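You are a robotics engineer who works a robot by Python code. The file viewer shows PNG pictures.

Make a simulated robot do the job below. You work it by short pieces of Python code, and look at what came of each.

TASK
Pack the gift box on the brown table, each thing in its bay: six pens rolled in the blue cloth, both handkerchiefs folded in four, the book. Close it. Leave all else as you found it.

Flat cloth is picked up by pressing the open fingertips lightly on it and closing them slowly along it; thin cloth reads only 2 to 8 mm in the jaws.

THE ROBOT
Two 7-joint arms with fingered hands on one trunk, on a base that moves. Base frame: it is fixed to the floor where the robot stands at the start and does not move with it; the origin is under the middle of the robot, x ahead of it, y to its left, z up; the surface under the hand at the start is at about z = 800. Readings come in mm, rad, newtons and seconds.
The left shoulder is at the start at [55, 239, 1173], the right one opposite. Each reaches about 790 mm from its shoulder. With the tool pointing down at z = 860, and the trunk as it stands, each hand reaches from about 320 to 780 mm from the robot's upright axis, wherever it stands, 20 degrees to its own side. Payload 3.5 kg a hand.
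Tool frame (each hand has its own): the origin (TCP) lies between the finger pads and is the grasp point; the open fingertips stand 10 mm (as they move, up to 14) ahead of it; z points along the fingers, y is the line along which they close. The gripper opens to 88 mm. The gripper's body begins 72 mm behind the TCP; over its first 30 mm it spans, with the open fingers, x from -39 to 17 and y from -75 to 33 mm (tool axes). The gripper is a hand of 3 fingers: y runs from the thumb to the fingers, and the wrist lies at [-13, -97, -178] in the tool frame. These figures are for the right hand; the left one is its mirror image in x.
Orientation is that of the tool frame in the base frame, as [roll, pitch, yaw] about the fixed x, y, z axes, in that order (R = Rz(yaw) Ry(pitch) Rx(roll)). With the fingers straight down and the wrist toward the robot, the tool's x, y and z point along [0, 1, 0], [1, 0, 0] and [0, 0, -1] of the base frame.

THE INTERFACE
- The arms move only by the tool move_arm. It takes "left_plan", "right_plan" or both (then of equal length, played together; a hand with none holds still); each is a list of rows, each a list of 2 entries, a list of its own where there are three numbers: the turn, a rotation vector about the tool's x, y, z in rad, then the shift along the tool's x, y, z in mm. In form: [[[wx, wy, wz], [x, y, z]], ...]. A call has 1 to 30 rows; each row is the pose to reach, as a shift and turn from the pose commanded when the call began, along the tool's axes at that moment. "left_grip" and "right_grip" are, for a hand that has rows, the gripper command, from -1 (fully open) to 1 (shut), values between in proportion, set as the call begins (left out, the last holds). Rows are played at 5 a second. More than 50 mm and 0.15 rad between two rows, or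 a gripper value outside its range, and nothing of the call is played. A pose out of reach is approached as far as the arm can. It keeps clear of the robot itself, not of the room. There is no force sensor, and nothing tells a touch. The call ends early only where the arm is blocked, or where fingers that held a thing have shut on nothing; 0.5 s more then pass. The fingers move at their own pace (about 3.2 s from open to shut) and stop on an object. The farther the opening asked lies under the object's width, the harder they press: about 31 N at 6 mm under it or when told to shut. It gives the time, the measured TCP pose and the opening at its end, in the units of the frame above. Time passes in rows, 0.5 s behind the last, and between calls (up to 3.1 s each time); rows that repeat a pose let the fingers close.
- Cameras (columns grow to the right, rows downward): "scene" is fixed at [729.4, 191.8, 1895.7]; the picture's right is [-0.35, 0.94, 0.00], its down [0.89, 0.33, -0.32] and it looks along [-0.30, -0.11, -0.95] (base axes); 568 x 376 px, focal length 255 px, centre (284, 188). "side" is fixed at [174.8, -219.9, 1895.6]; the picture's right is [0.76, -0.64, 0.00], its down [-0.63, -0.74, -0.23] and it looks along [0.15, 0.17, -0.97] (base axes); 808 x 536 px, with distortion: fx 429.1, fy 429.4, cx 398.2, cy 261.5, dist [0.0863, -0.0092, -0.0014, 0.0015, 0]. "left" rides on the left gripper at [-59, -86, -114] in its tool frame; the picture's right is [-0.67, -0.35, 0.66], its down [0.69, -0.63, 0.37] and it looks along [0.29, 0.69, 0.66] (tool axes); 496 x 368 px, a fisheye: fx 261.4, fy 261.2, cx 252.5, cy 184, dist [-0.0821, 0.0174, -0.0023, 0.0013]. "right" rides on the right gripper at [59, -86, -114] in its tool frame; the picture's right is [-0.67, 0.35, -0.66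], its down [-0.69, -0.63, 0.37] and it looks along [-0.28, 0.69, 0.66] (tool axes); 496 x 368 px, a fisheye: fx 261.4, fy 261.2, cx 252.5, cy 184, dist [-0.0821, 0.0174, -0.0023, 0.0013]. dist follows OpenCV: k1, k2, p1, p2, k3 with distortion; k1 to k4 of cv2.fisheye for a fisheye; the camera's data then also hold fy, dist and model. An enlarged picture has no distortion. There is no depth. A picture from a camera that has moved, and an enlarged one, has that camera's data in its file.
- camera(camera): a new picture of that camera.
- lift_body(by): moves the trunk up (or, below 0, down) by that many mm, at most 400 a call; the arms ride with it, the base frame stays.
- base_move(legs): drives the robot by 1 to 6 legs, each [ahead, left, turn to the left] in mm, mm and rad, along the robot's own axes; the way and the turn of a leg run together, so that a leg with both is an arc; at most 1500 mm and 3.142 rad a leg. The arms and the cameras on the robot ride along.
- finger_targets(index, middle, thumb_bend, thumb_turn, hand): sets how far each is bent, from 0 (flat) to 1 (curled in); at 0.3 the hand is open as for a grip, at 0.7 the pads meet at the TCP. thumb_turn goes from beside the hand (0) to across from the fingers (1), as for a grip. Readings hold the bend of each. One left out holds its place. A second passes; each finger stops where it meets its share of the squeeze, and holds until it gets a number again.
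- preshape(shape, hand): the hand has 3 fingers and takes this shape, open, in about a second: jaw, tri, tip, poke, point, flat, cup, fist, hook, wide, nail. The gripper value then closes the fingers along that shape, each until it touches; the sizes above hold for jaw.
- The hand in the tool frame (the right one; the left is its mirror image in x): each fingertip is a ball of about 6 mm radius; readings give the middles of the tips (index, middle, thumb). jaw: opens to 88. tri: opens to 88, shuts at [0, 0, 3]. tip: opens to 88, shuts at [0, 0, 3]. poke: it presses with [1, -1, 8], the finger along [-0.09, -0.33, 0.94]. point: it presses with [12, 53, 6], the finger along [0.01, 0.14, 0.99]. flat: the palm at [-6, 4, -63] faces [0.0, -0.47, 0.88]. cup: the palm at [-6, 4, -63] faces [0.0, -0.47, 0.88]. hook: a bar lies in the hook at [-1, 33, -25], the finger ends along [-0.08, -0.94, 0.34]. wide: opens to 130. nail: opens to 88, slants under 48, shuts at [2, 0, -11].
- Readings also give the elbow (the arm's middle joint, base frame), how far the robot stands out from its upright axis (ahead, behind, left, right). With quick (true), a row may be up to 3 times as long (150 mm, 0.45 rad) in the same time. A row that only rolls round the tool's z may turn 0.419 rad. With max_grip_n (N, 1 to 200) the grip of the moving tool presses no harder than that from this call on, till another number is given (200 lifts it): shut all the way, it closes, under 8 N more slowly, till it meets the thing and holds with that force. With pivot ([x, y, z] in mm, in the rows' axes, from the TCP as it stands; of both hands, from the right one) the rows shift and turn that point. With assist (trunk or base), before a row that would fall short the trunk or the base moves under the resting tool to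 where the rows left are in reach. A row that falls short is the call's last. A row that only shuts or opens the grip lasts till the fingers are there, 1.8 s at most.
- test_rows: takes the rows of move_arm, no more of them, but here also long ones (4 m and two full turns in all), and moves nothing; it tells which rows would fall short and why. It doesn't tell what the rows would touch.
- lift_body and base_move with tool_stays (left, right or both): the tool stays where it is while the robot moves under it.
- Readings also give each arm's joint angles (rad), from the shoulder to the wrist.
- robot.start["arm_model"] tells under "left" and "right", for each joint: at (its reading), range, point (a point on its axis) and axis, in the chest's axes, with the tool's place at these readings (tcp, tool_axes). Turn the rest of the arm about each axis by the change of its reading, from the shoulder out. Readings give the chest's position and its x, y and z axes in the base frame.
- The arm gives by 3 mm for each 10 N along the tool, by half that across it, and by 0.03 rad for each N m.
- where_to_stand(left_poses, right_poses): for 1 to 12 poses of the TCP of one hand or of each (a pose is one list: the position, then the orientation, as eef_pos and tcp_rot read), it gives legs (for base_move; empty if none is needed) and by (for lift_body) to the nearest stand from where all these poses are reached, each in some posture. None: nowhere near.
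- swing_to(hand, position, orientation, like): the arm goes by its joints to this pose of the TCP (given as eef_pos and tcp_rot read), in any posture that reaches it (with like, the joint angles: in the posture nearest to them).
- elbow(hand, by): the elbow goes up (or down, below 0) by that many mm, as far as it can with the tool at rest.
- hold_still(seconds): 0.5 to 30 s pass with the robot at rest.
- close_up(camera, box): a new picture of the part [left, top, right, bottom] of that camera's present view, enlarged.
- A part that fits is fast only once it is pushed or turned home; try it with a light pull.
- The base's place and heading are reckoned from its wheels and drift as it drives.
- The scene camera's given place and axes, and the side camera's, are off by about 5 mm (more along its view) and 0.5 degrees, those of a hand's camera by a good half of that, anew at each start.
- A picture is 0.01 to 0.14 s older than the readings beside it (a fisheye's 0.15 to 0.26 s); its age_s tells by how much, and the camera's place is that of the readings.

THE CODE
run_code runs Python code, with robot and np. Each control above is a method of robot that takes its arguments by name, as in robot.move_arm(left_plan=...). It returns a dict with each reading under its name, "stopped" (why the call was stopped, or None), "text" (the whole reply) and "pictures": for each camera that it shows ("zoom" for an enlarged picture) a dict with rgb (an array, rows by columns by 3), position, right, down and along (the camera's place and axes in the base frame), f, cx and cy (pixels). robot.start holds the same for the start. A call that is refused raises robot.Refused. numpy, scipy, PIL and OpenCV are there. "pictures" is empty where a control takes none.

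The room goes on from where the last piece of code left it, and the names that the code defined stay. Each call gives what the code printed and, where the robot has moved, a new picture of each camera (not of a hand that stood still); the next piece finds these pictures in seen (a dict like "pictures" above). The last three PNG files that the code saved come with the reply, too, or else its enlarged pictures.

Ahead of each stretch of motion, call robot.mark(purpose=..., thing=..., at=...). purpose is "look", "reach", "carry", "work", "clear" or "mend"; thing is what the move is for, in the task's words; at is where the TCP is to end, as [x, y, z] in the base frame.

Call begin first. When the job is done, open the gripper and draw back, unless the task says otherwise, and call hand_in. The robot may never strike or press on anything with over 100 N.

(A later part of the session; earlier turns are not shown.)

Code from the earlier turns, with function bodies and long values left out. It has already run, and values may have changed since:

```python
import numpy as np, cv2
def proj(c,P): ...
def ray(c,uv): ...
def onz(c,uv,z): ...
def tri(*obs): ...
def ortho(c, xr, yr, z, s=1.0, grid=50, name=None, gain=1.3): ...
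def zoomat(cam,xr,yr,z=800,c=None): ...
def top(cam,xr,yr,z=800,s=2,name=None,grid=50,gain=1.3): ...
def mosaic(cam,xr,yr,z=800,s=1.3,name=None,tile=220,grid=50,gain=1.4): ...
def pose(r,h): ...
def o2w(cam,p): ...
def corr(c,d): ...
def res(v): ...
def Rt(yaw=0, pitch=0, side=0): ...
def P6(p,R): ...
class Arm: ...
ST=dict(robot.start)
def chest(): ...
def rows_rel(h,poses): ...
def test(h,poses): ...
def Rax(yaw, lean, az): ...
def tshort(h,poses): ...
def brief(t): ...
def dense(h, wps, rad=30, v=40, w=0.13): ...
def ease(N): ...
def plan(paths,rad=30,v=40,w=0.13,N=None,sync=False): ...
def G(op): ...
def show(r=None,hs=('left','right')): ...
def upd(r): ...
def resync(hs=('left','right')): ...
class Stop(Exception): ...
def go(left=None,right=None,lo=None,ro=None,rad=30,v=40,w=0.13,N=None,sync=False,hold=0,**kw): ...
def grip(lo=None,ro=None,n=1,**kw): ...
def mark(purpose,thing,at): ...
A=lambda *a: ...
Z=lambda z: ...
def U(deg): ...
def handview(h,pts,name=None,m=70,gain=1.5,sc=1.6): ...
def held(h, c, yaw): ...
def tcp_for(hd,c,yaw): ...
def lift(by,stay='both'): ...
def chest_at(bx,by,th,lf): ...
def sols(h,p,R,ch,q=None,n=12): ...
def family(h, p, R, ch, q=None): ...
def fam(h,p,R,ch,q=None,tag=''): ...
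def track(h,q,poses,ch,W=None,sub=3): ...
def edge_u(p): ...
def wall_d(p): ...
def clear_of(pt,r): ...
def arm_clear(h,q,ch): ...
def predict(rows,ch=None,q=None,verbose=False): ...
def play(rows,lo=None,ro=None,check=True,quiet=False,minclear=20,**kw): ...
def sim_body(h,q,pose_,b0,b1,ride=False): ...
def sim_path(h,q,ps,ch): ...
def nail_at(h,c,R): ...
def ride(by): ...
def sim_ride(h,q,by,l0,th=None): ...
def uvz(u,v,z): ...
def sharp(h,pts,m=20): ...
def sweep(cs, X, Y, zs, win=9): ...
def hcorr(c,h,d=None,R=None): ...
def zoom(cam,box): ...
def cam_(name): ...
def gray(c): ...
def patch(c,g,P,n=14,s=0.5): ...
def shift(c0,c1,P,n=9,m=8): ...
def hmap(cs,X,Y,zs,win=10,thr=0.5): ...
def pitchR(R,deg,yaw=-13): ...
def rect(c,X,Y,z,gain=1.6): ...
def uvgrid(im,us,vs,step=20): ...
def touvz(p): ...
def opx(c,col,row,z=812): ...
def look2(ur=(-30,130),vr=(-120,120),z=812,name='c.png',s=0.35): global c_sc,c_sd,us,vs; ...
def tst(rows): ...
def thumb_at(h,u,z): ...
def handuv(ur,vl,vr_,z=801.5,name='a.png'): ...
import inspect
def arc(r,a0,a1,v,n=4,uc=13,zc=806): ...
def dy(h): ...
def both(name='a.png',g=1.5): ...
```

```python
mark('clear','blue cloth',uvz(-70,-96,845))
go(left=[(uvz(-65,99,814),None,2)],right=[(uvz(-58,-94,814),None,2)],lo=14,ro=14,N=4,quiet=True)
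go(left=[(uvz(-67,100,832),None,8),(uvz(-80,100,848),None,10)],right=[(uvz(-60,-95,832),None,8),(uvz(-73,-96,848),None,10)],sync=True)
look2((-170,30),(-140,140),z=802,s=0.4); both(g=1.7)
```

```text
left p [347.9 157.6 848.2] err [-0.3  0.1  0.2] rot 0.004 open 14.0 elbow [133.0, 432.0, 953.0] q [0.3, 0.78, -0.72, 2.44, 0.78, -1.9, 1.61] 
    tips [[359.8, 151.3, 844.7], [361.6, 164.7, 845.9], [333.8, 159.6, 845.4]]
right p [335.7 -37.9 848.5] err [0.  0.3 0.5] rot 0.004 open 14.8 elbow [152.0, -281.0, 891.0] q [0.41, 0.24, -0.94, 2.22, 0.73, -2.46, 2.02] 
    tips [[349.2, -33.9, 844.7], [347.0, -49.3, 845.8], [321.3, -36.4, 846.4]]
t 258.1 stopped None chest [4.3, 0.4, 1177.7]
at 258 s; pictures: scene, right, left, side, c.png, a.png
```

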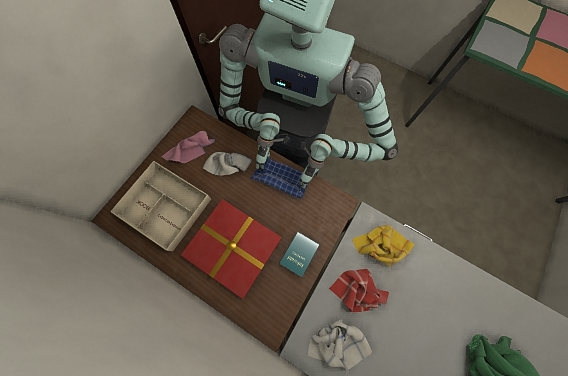

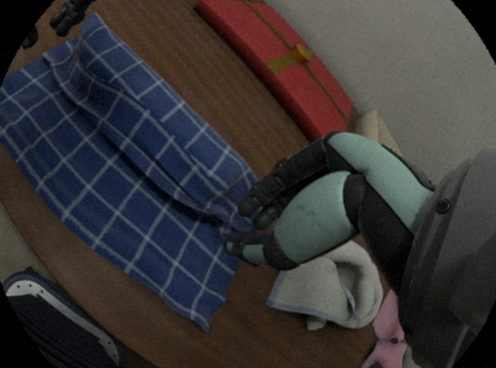

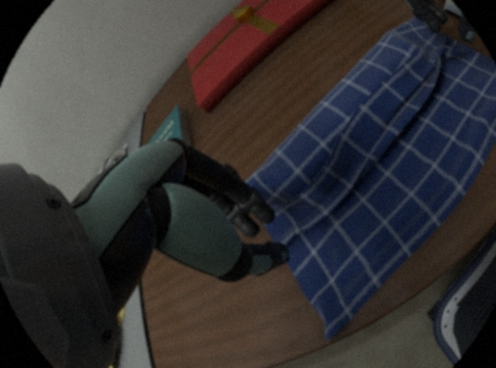

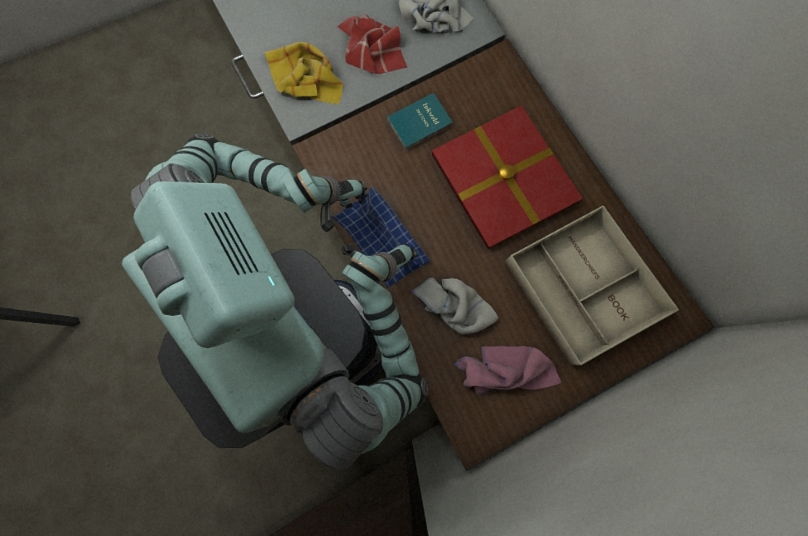

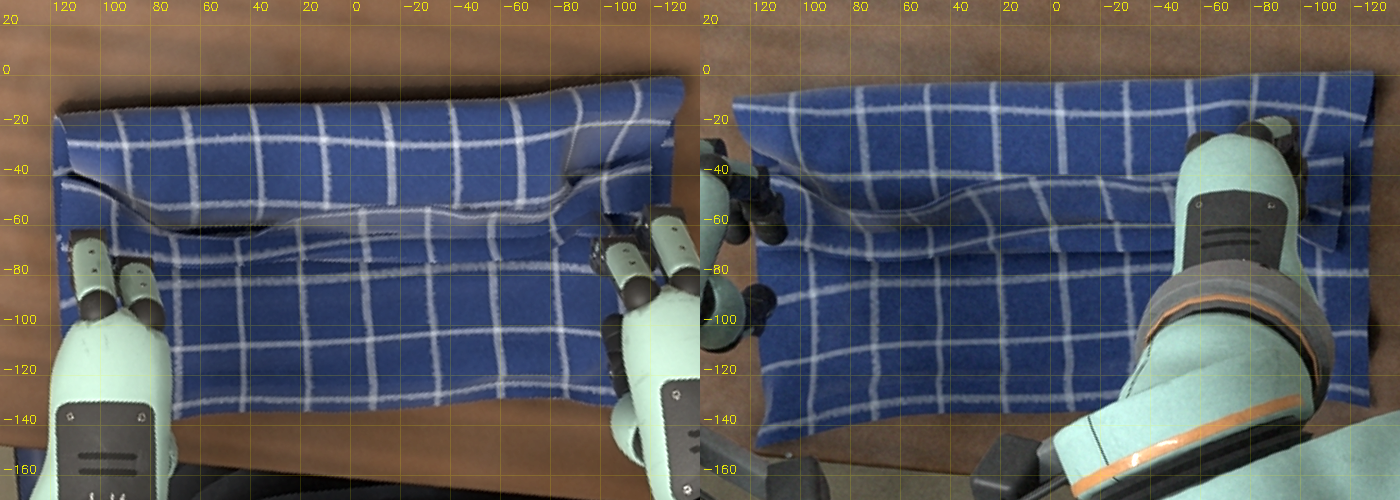

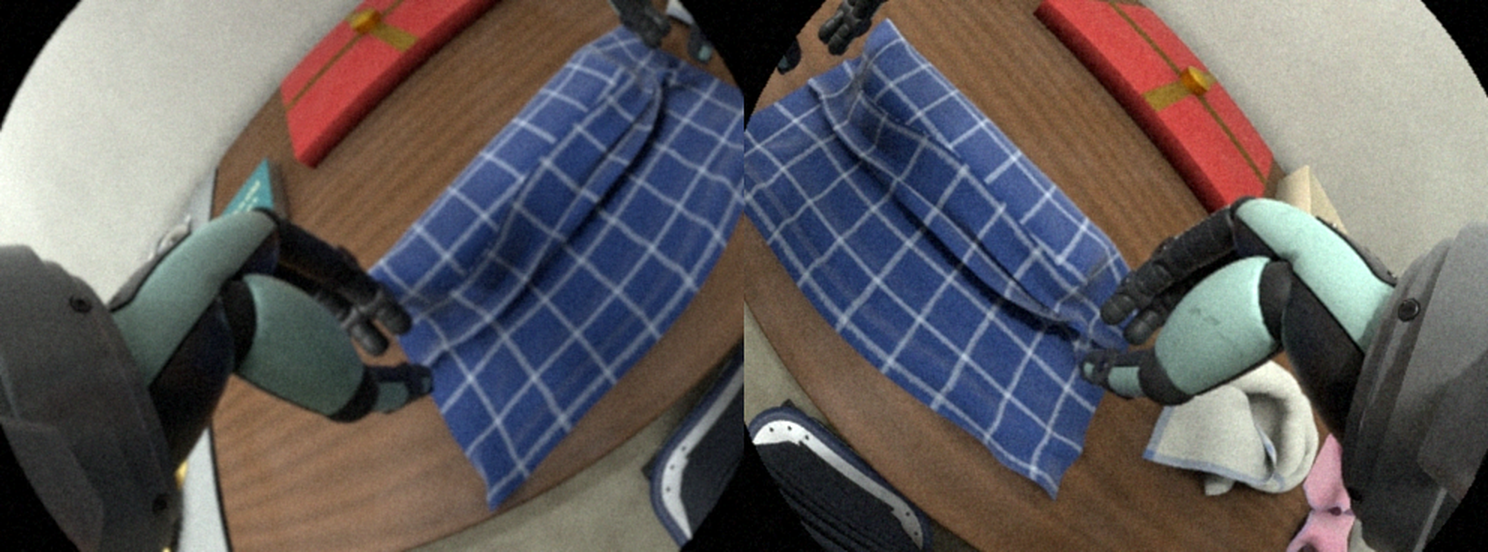

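```python
RL=Rt(-83,1); RR=Rt(82,1)
pl=uvz(-131,87.5,826); pr=uvz(-120,-97,826)
P={'left':[(uvz(-110,96,850),Rt(-50),25),(pl,RL,25)],'right':[(uvz(-100,-100,850),Rt(45),25),(pr,RR,25)]}
rows=plan(P,sync=True)
print(len(rows['left'])); print(tst(rows))
for h,(c,T,e) in predict(rows).items(): print(h,np.round(c.min()),np.round(e[-1]) if hasattr(e,'__len__') else e)
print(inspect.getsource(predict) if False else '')
P2={'left':P['left']+[(uvz(-131,80,809),RL),(uvz(-90,76,865),RL),(uvz(-15,76,838),RL)],'right':P['right']+[(uvz(-120,-90,809),RR),(uvz(-85,-85,865),RR),(uvz(-10,-85,838),RR)]}
rows=plan(P2,sync=True); print(len(rows['left']),tst(rows))
predict(rows,verbose=True);
```

```text
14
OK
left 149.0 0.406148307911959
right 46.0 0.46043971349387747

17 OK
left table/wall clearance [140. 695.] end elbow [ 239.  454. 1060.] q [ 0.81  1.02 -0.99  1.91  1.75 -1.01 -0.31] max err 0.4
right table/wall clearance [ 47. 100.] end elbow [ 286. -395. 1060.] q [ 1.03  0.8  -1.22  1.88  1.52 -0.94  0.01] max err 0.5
at 258 s; pictures: scene, side
```

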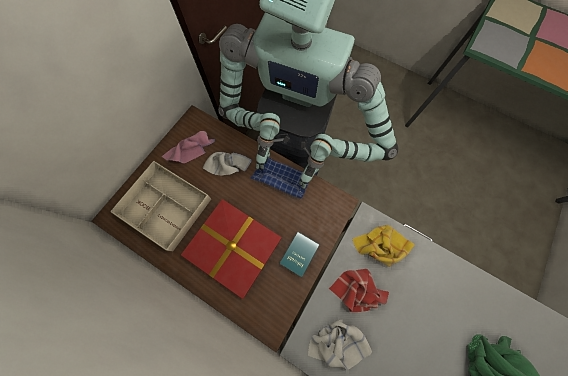

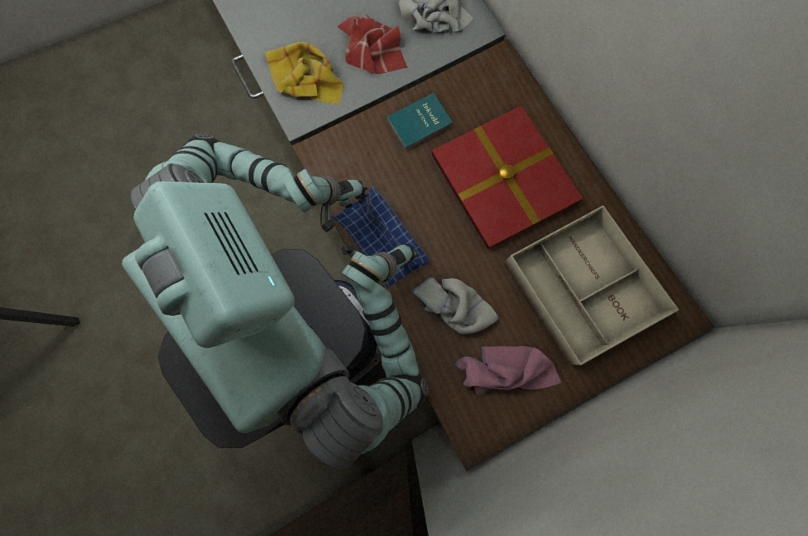

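```python
mark('reach','blue cloth',uvz(-120,-96,809))
pl=uvz(-130,85,824); pr=uvz(-120,-95,824)
go(left=[(uvz(-110,96,850),Rt(-50),25),(pl,RL,25)],right=[(uvz(-100,-100,850),Rt(45),25),(pr,RR,25)],sync=True,lo=30,ro=30)
handuv((-170,-60),(30,135),(-140,-40),z=802)
for h in('left','right'):
    p,R=pose(ST,h); print(h,[np.round(touvz(p+R@np.array(t)),1) for t in ST[h+'_fingertips']])
look2((-170,30),(-140,140),z=802,s=0.4)
```

```text
left p [297.4 147.6 824. ] err [0.5 0.1 0. ] rot 0.006 open 28.9 elbow [172.0, 498.0, 1067.0] q [0.56, 1.2, -1.0, 2.29, 1.41, -0.88, -0.13] 
    tips [[295.4, 126.0, 820.7], [308.9, 128.3, 822.2], [294.4, 169.9, 821.1]]
right p [289.1 -32.1 824.6] err [0.1 0.5 0.6] rot 0.004 open 29.6 elbow [248.0, -417.0, 1025.0] q [0.85, 0.83, -1.27, 2.23, 1.13, -1.03, 0.38] 
    tips [[286.9, -10.4, 821.3], [301.9, -12.3, 822.3], [286.2, -53.7, 821.8]]
t 261.4 stopped None chest [4.6, 0.3, 1177.8]
left [array([-129.4,   63.5,  820.7]), array([-116.2,   67.1,  822.2]), array([-134.7,  107. ,  821.1])]
right [array([-124.2,  -73.2,  821.3]), array([-109.1,  -73.6,  822.3]), array([-120.7, -116.2,  821.8])]
at 261 s; pictures: scene, right, left, side, a.png, c.png
```

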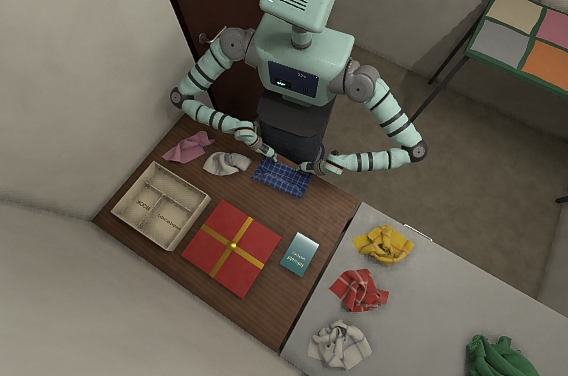

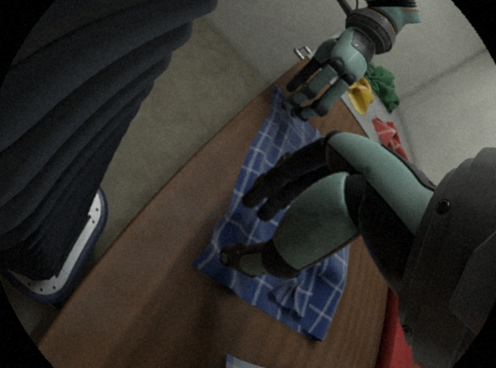

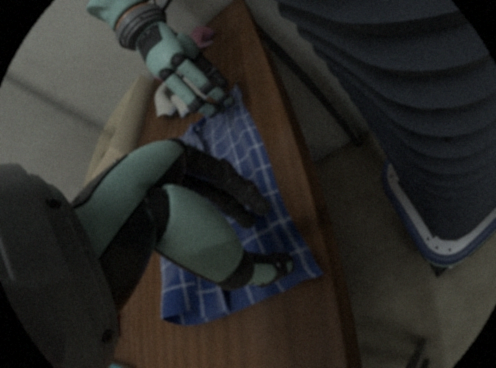

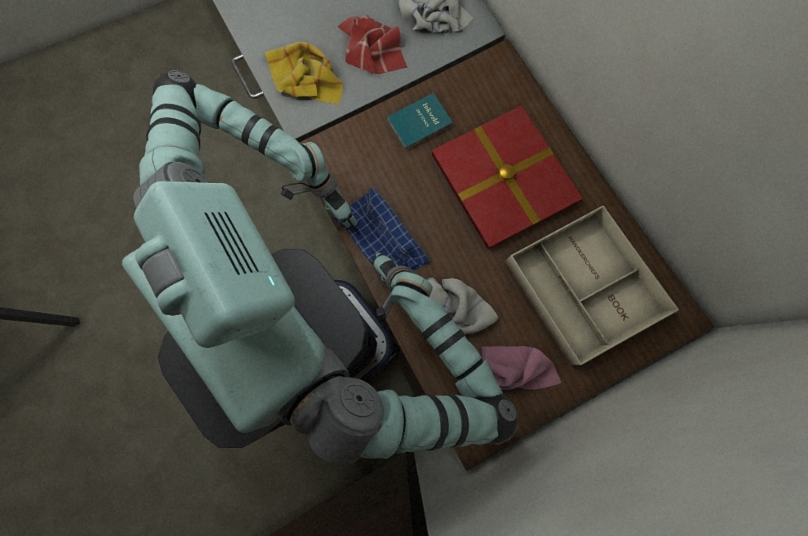

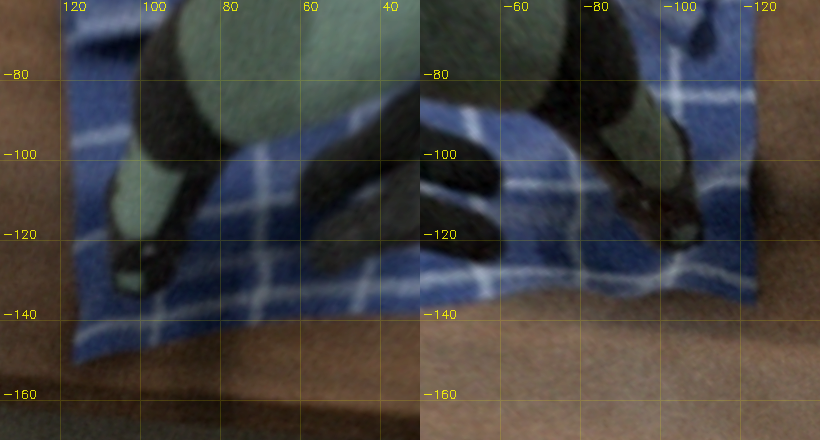

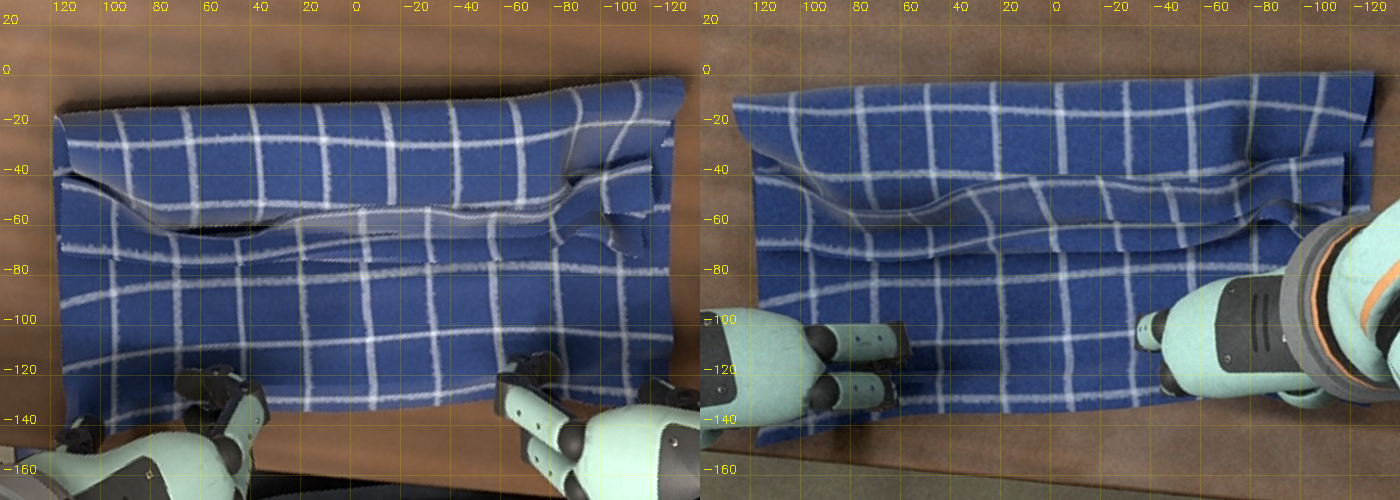

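```python
go(left=[(uvz(-130,85,809.3),None,9)],right=[(uvz(-120,-95,808.8),None,9)],hold=1)
go(left=[(uvz(-127.5,74.5,809.3),None,2)],right=[(uvz(-120,-84.5,808.8),None,2)],lo=0,ro=0,N=6,hold=7,max_grip_n=6)
print(dy('left'),dy('right'))
handview('left',[uvz(-140,60,803),uvz(-110,95,815)],'a.png',m=14,gain=2.2,sc=1.2)
handview('right',[uvz(-130,-70,803),uvz(-105,-100,815)],'b.png',m=14,gain=2.2,sc=1.2)
look2((-170,30),(-140,140),z=802,s=0.4)
```

```text
left p [296.4 147.4 810.4] err [-0.5 -0.1  1.1] rot 0.006 open 28.9 elbow [170.0, 495.0, 1059.0] q [0.54, 1.18, -1.02, 2.26, 1.38, -0.86, -0.16] 
    tips [[294.4, 125.8, 807.1], [307.9, 128.1, 808.6], [294.0, 169.5, 808.0]]
right p [288.6 -32.8 810.4] err [-0.4 -0.2  1.6] rot 0.004 open 30.0 elbow [243.0, -416.0, 1018.0] q [0.82, 0.82, -1.28, 2.2, 1.1, -1.0, 0.35] 
    tips [[286.5, -11.1, 807.1], [301.5, -13.0, 808.1], [285.7, -54.3, 807.6]]
t 262.2 stopped None chest [4.0, 0.2, 1178.0]
left p [297.9 137.1 810.8] err [-0.5  0.3  1.5] rot 0.007 open 0.0 elbow [176.0, 489.0, 1052.0] q [0.56, 1.14, -1.03, 2.25, 1.36, -0.89, -0.11] 
    tips [[293.9, 136.7, 806.9], [307.2, 136.7, 807.2], [298.9, 146.7, 807.6]]
right p [289.3 -22.7 810.7] err [-0.7 -0.6  1.9] rot 0.002 open 0.0 elbow [248.0, -407.0, 1014.0] q [0.83, 0.78, -1.28, 2.18, 1.09, -1.02, 0.37] 
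    tips [[283.3, -20.8, 808.0], [298.0, -24.6, 807.1], [287.4, -27.5, 807.7]]
t 266.9 stopped None chest [3.7, 0.1, 1177.9]
(np.float64(10.0), np.float64(13.2)) (np.float64(5.2), np.float64(15.1))
at 267 s; pictures: scene, right, left, side, a.png, b.png, c.png
```

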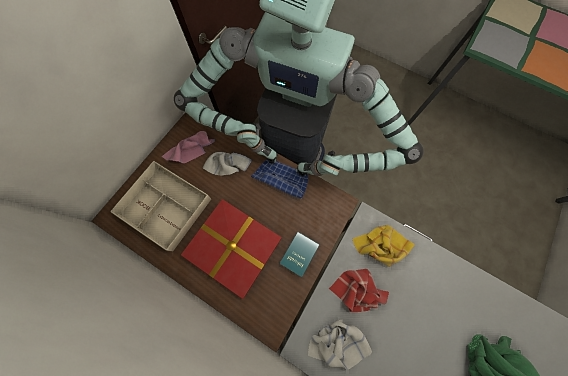

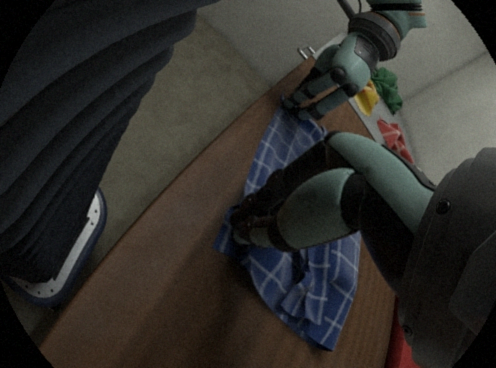

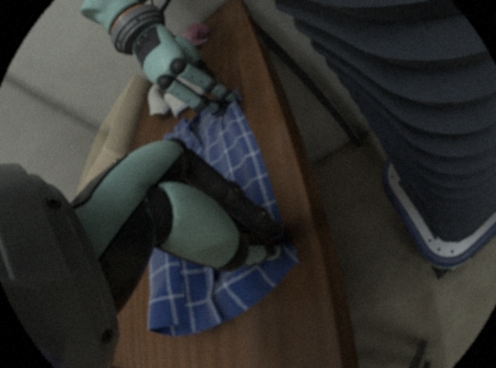

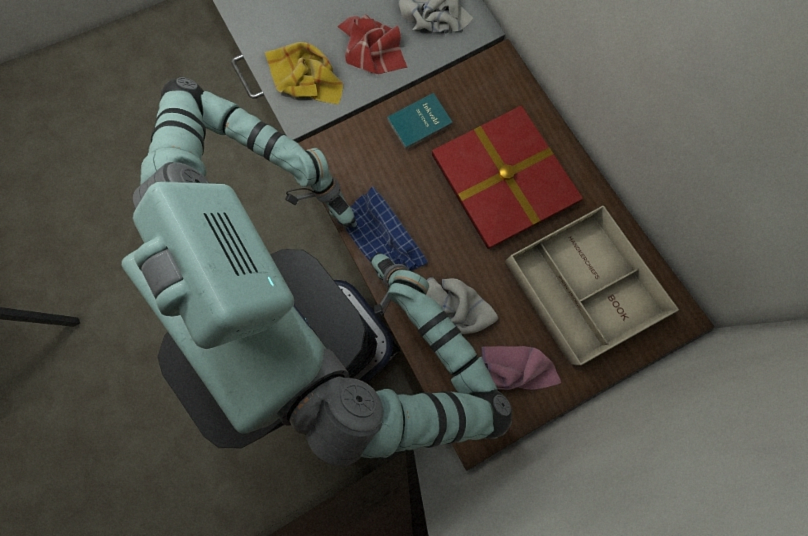

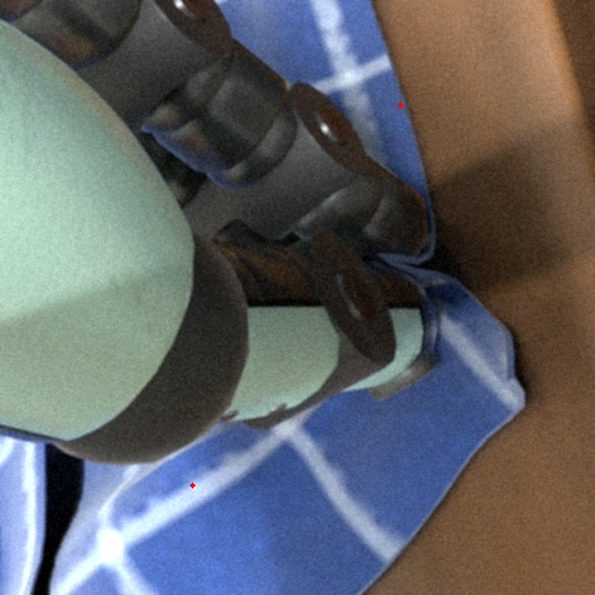

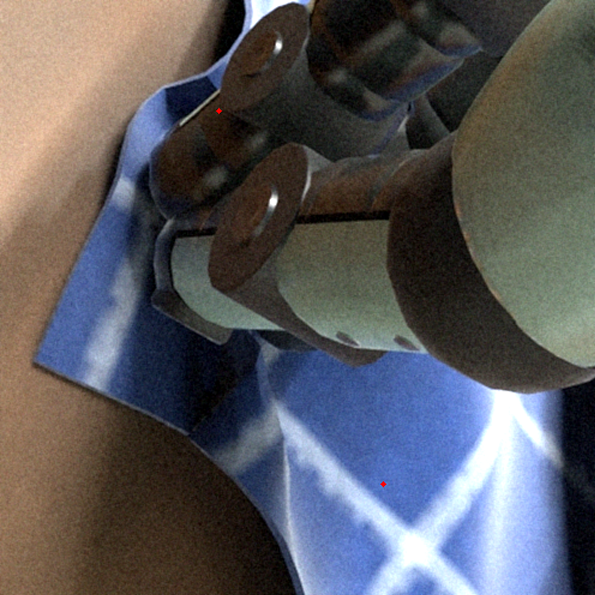

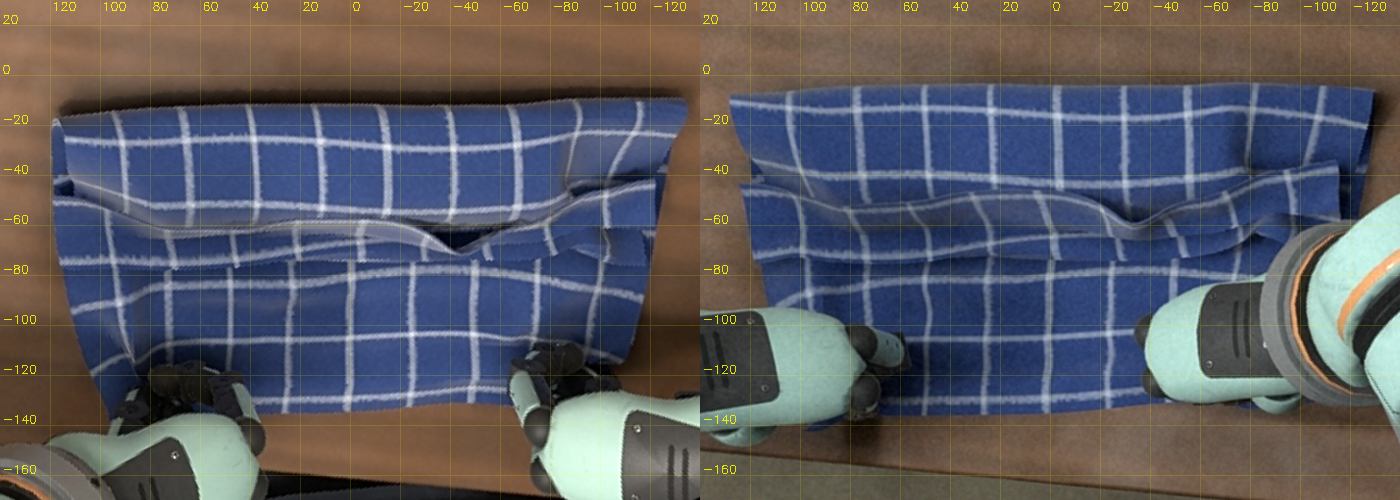

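```python
mark('work','blue cloth',uvz(-112,-84,832))
go(left=[(uvz(-121,74.5,832),None,8)],right=[(uvz(-114,-84.5,832),None,8)])
print(dy('left'),dy('right'))
handview('left',[uvz(-140,20,803),uvz(-100,105,830),uvz(-120,-100,815)],'a.png',m=14,gain=2.2,sc=1.4)
handview('right',[uvz(-135,-40,803),uvz(-95,-120,830)],'b.png',m=24,gain=2.2,sc=1.4)
look2((-170,30),(-140,140),z=802,s=0.4)
```

```text
left p [304.9 136.3 831.8] err [ 0.1  0.1 -0.2] rot 0.006 open 0.0 elbow [184.0, 491.0, 1064.0] q [0.6, 1.17, -1.01, 2.28, 1.42, -0.92, -0.08] 
    tips [[300.9, 135.9, 827.9], [314.2, 135.9, 828.2], [305.9, 145.9, 828.6]]
right p [296.2 -22.8 831.9] err [ 0.2 -0.1 -0.1] rot 0.003 open 0.0 elbow [257.0, -408.0, 1028.0] q [0.88, 0.81, -1.26, 2.21, 1.15, -1.04, 0.4] 
    tips [[290.2, -20.9, 829.2], [304.9, -24.7, 828.3], [294.3, -27.6, 828.9]]
t 268.0 stopped None chest [4.7, 0.3, 1177.8]
(np.float64(10.0), np.float64(13.2)) (np.float64(5.2), np.float64(15.1))
at 268 s; pictures: scene, right, left, side, a.png, b.png, c.png
```

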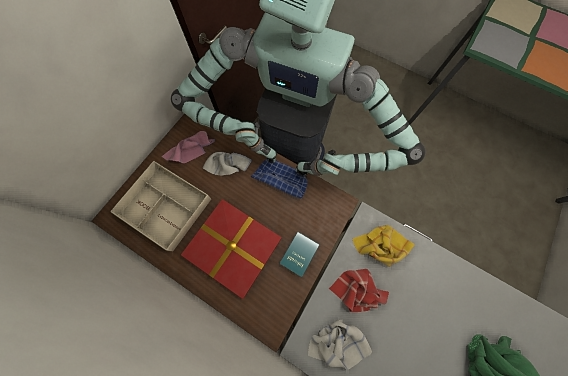

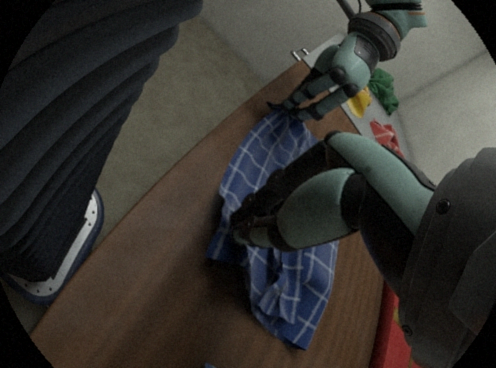

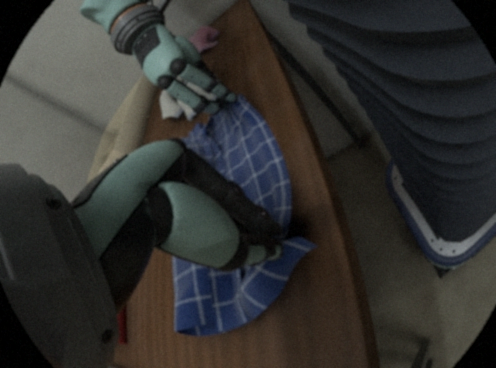

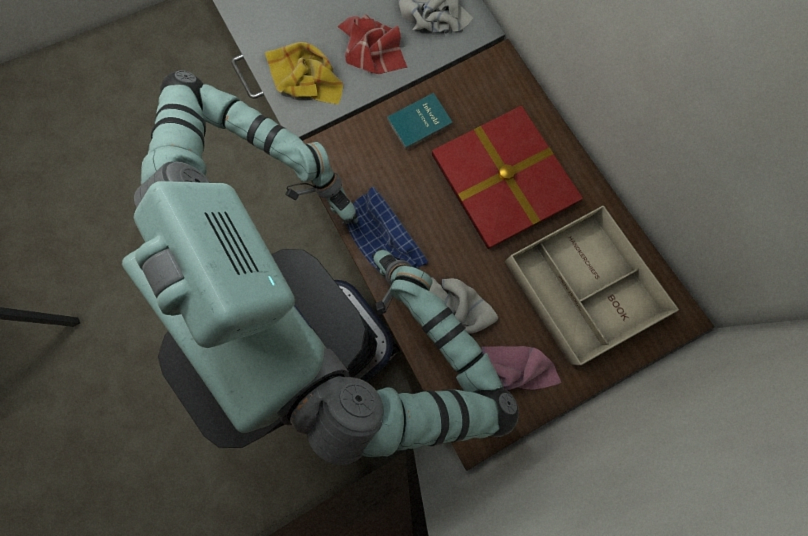

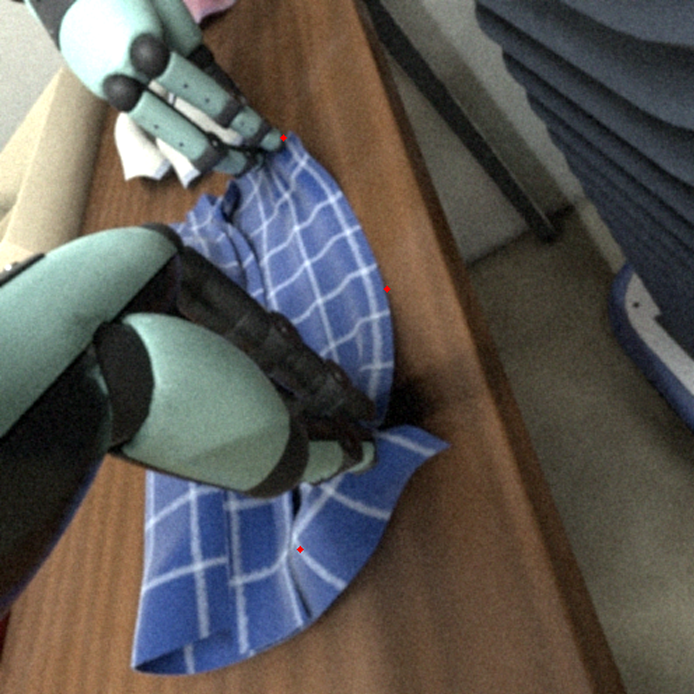

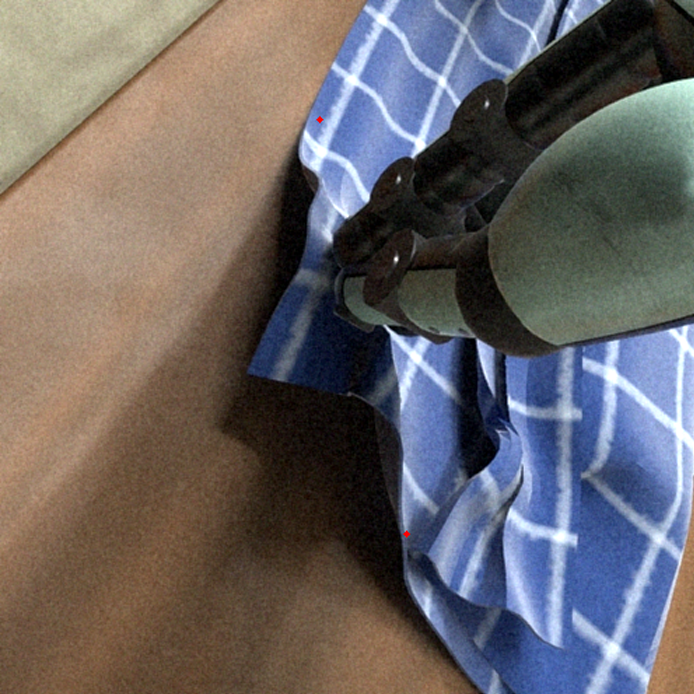

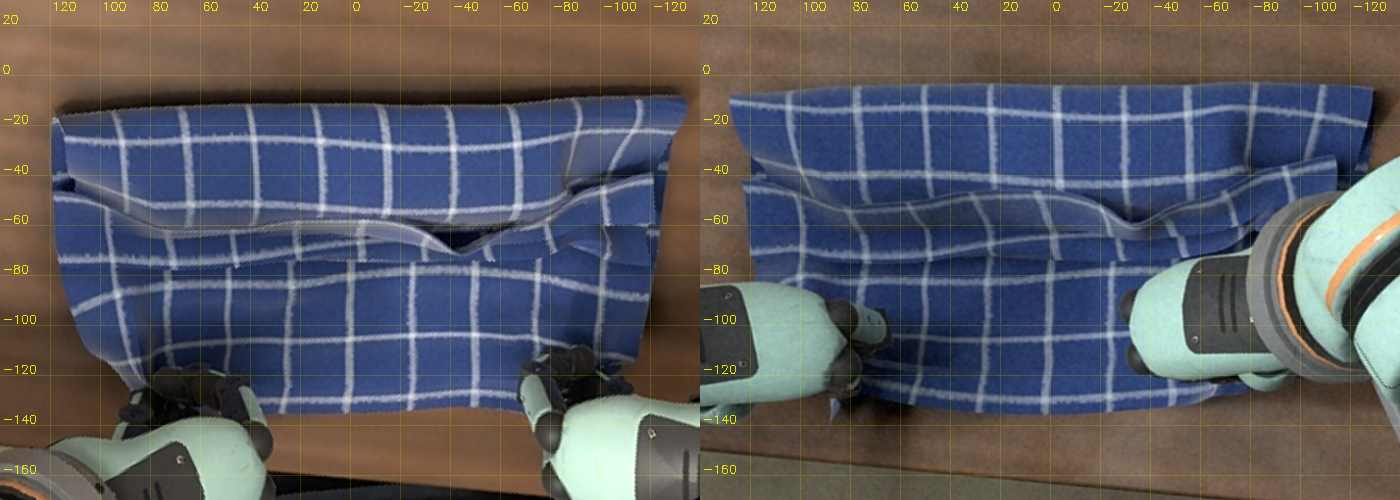

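```python
mark('work','blue cloth',uvz(-32,-88,853))
go(left=[(uvz(-103,77,855),None,12),(uvz(-73,79,869),None,12),(uvz(-48,79,867),None,10),(uvz(-28,79,856),None,9)],
   right=[(uvz(-99,-86,849),None,12),(uvz(-73,-88,860),None,12),(uvz(-51,-88,859),None,10),(uvz(-33,-88,853),None,9)],sync=True)
print(dy('left'),dy('right'))
handview('left',[uvz(-70,20,803),uvz(0,115,830),uvz(-40,-100,835)],'a.png',m=14,gain=2.0,sc=1.4)
handview('right',[uvz(-70,-40,803),uvz(0,-120,830),uvz(-40,80,835)],'b.png',m=24,gain=2.0,sc=1.4)
look2((-110,40),(-140,140),z=830,s=0.4)
```

```text
left p [397.6 131.  856. ] err [-0.2 -0.4  0. ] rot 0.006 open 0.0 elbow [234.0, 464.0, 1075.0] q [0.82, 1.08, -1.0, 2.01, 1.74, -1.0, -0.25] 
    tips [[393.6, 130.7, 852.1], [406.9, 130.6, 852.5], [398.6, 140.6, 852.8]]
right p [376.3 -34.2 853.4] err [0.  0.1 0.4] rot 0.005 open 0.0 elbow [283.0, -405.0, 1066.0] q [1.03, 0.84, -1.22, 2.0, 1.46, -0.96, 0.13] 
    tips [[370.3, -32.3, 850.8], [385.0, -36.1, 849.7], [374.4, -39.0, 850.4]]
t 271.0 stopped None chest [4.9, 0.2, 1177.8]
(np.float64(10.0), np.float64(13.2)) (np.float64(5.2), np.float64(15.1))
at 271 s; pictures: scene, right, left, side, a.png, b.png, c.png
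```

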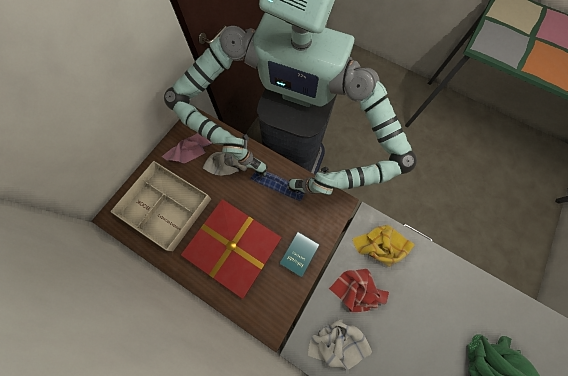

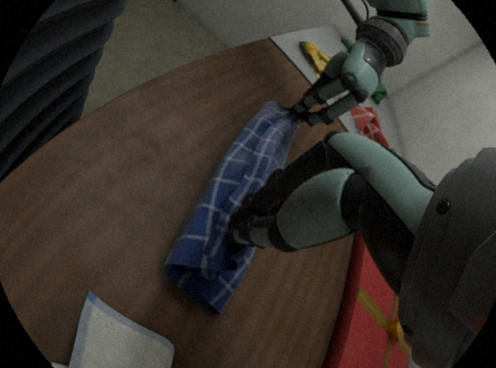

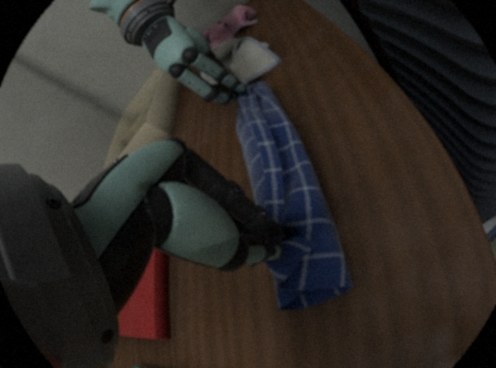

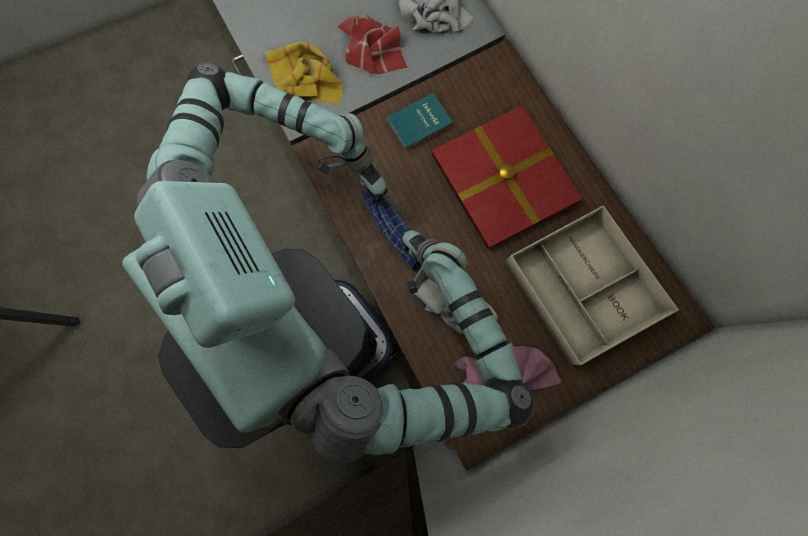

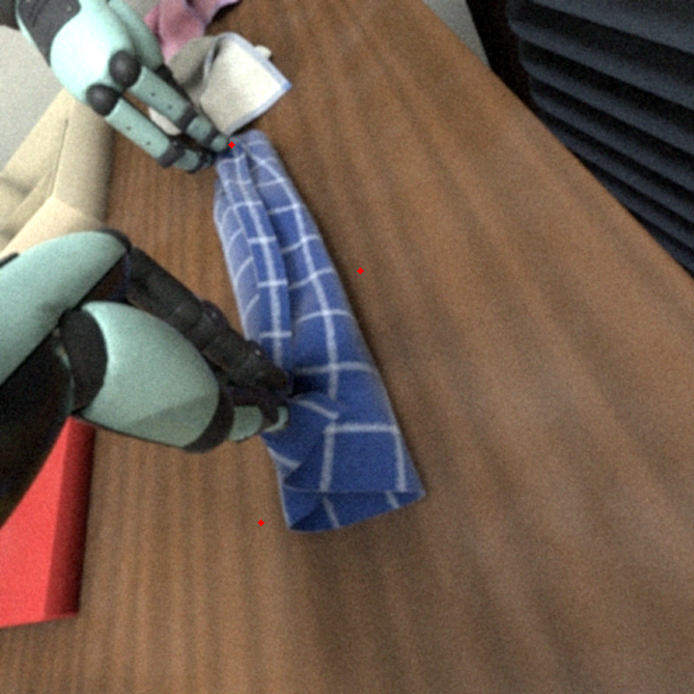

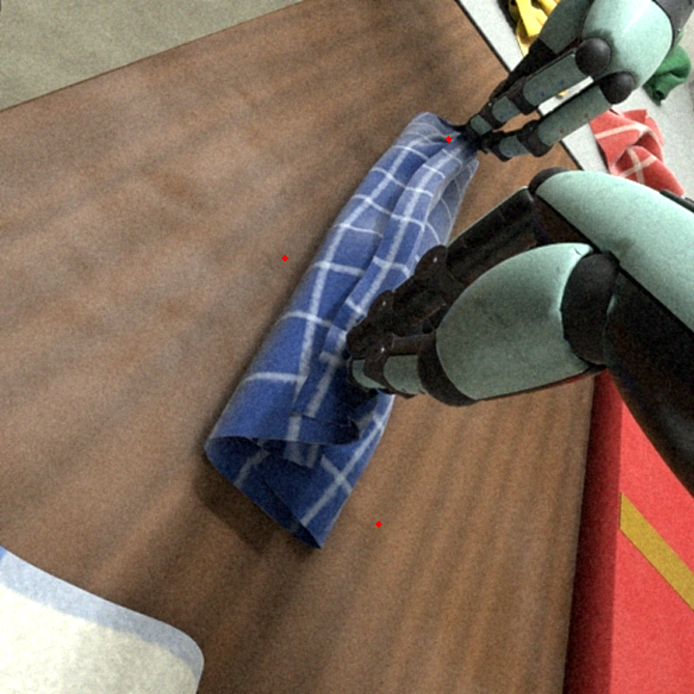

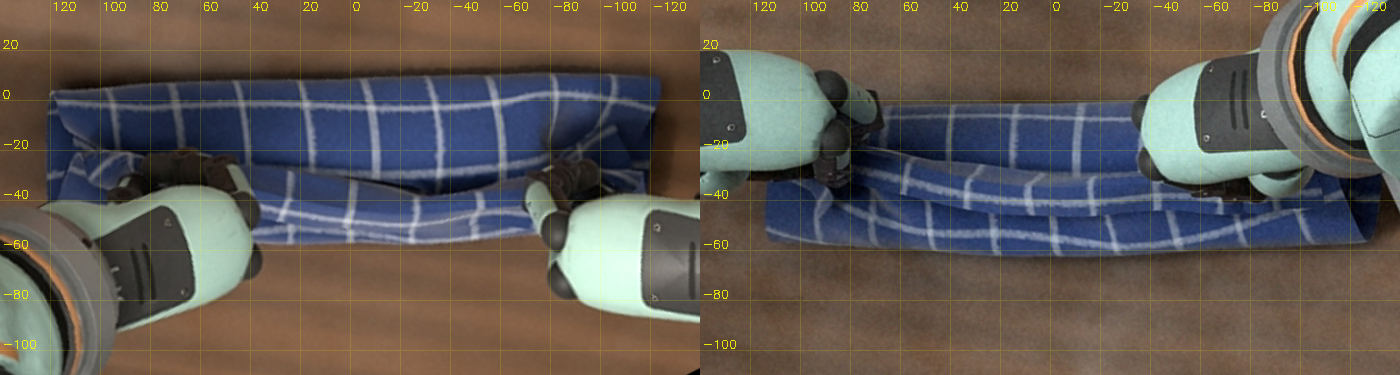

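```python
mark('work','blue cloth',uvz(-2,-92,846))
go(left=[(uvz(-12,82,851),None,7),(uvz(2,83,846),None,6)],right=[(uvz(-16,-91,849),None,7),(uvz(-2,-92,845),None,6)],sync=True)
print(dy('left'),dy('right'))
def rollview(u0=-20):
    handview('left',[uvz(u0-50,20,803),uvz(u0+35,125,830),uvz(u0,-100,835)],'a.png',m=14,gain=2.0,sc=1.4)
    handview('right',[uvz(u0-50,-40,803),uvz(u0+35,-130,830),uvz(u0,80,835)],'b.png',m=24,gain=2.0,sc=1.4)
    look2((u0-70,u0+70),(-140,140),z=825,s=0.4)
rollview(-15)
```

```text
left p [428.  132.8 845.6] err [-0.1  0.4 -0.4] rot 0.006 open 0.0 elbow [246.0, 451.0, 1067.0] q [0.85, 1.02, -0.99, 1.87, 1.8, -1.03, -0.35] 
    tips [[424.0, 132.4, 841.7], [437.3, 132.4, 842.0], [429.0, 142.4, 842.4]]
right p [406.8 -41.1 844.8] err [ 0.1  0.2 -0.2] rot 0.004 open 0.0 elbow [287.0, -400.0, 1066.0] q [1.04, 0.82, -1.21, 1.88, 1.56, -0.94, -0.02] 
    tips [[400.8, -39.2, 842.1], [415.5, -43.0, 841.2], [404.9, -45.9, 841.8]]
t 273.2 stopped None chest [5.0, 0.2, 1177.8]
(np.float64(10.0), np.float64(13.2)) (np.float64(5.2), np.float64(15.1))
at 273 s; pictures: scene, right, left, side, a.png, b.png, c.png
```

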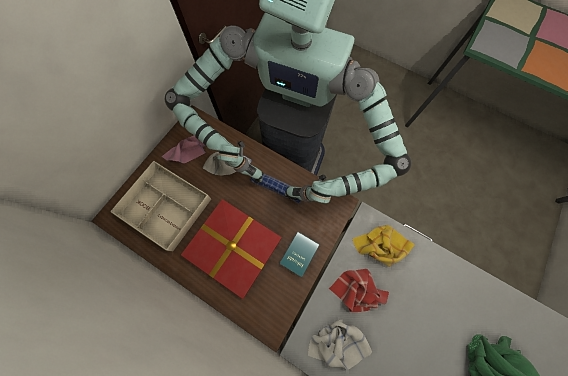

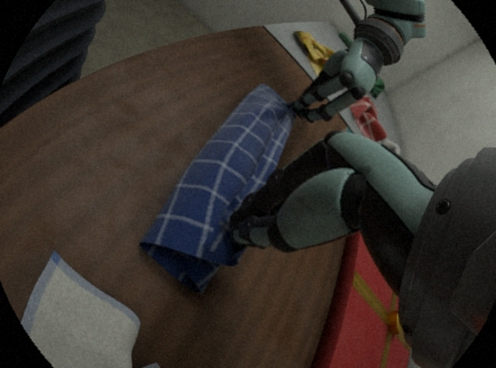

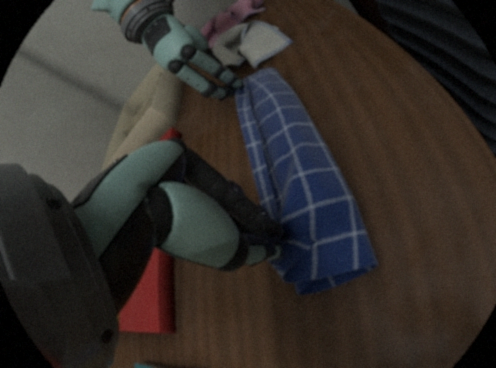

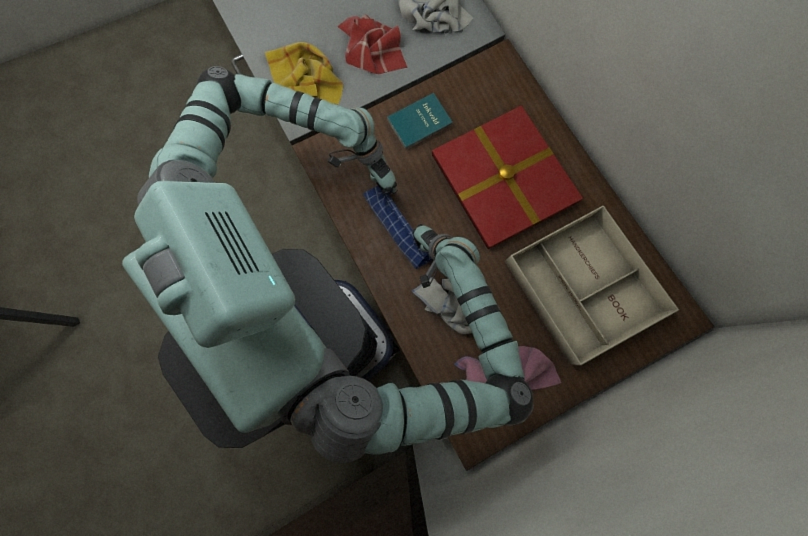

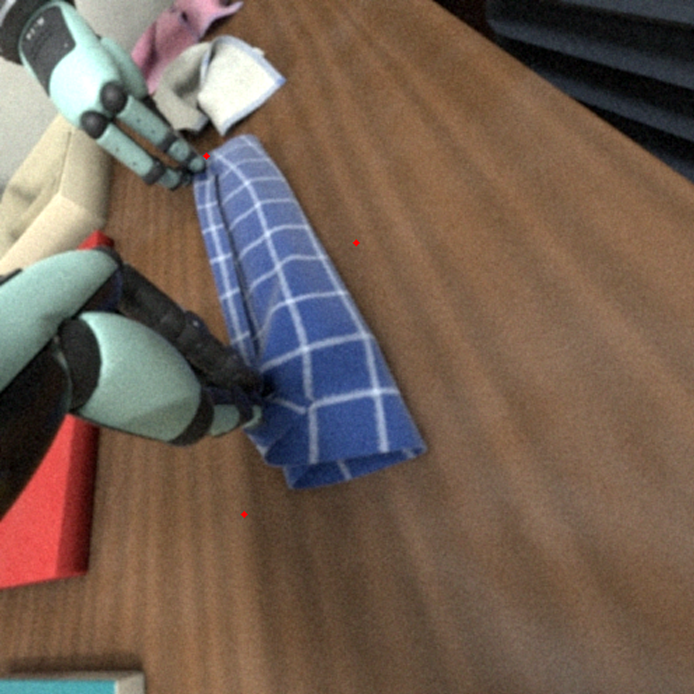

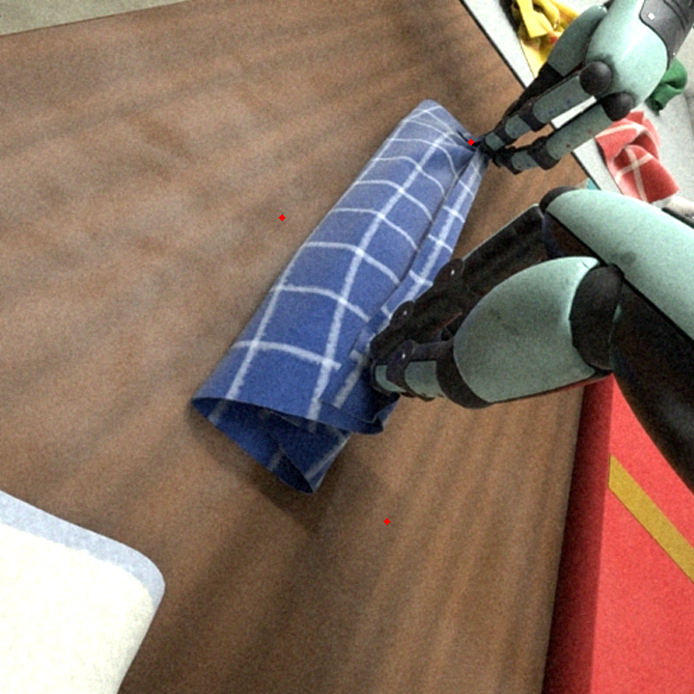

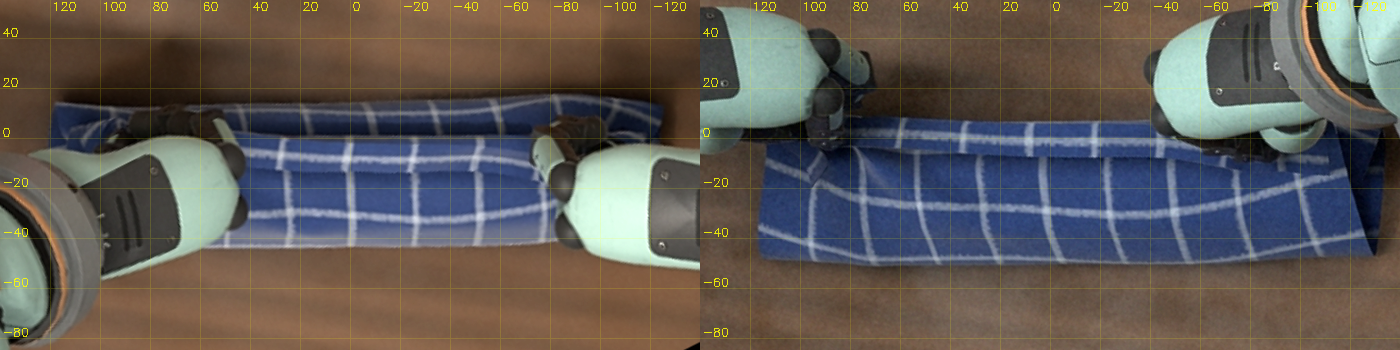

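```python
mark('work','blue cloth',uvz(22,-93,833))
go(left=[(uvz(17,84,842),None,6),(uvz(27,85,833),None,5)],right=[(uvz(13,-92,841),None,6),(uvz(23,-93,833),None,5)],sync=True)
print(dy('left'),dy('right'))
rollview(0)
```

```text
left p [453.  132.  833.3] err [-0.1  0.1  0.3] rot 0.006 open 0.0 elbow [256.0, 437.0, 1058.0] q [0.87, 0.96, -0.99, 1.74, 1.85, -1.04, -0.43] 
    tips [[449.0, 131.6, 829.4], [462.3, 131.6, 829.7], [454.0, 141.6, 830.1]]
right p [431.5 -44.6 833.2] err [0.  0.2 0.2] rot 0.004 open 0.0 elbow [290.0, -392.0, 1062.0] q [1.04, 0.78, -1.2, 1.76, 1.64, -0.93, -0.15] 
    tips [[425.5, -42.7, 830.5], [440.2, -46.5, 829.6], [429.6, -49.4, 830.2]]
t 275.2 stopped None chest [5.1, 0.2, 1177.8]
(np.float64(10.0), np.float64(13.2)) (np.float64(5.2), np.float64(15.1))
at 275 s; pictures: scene, right, left, side, a.png, b.png, c.png
```

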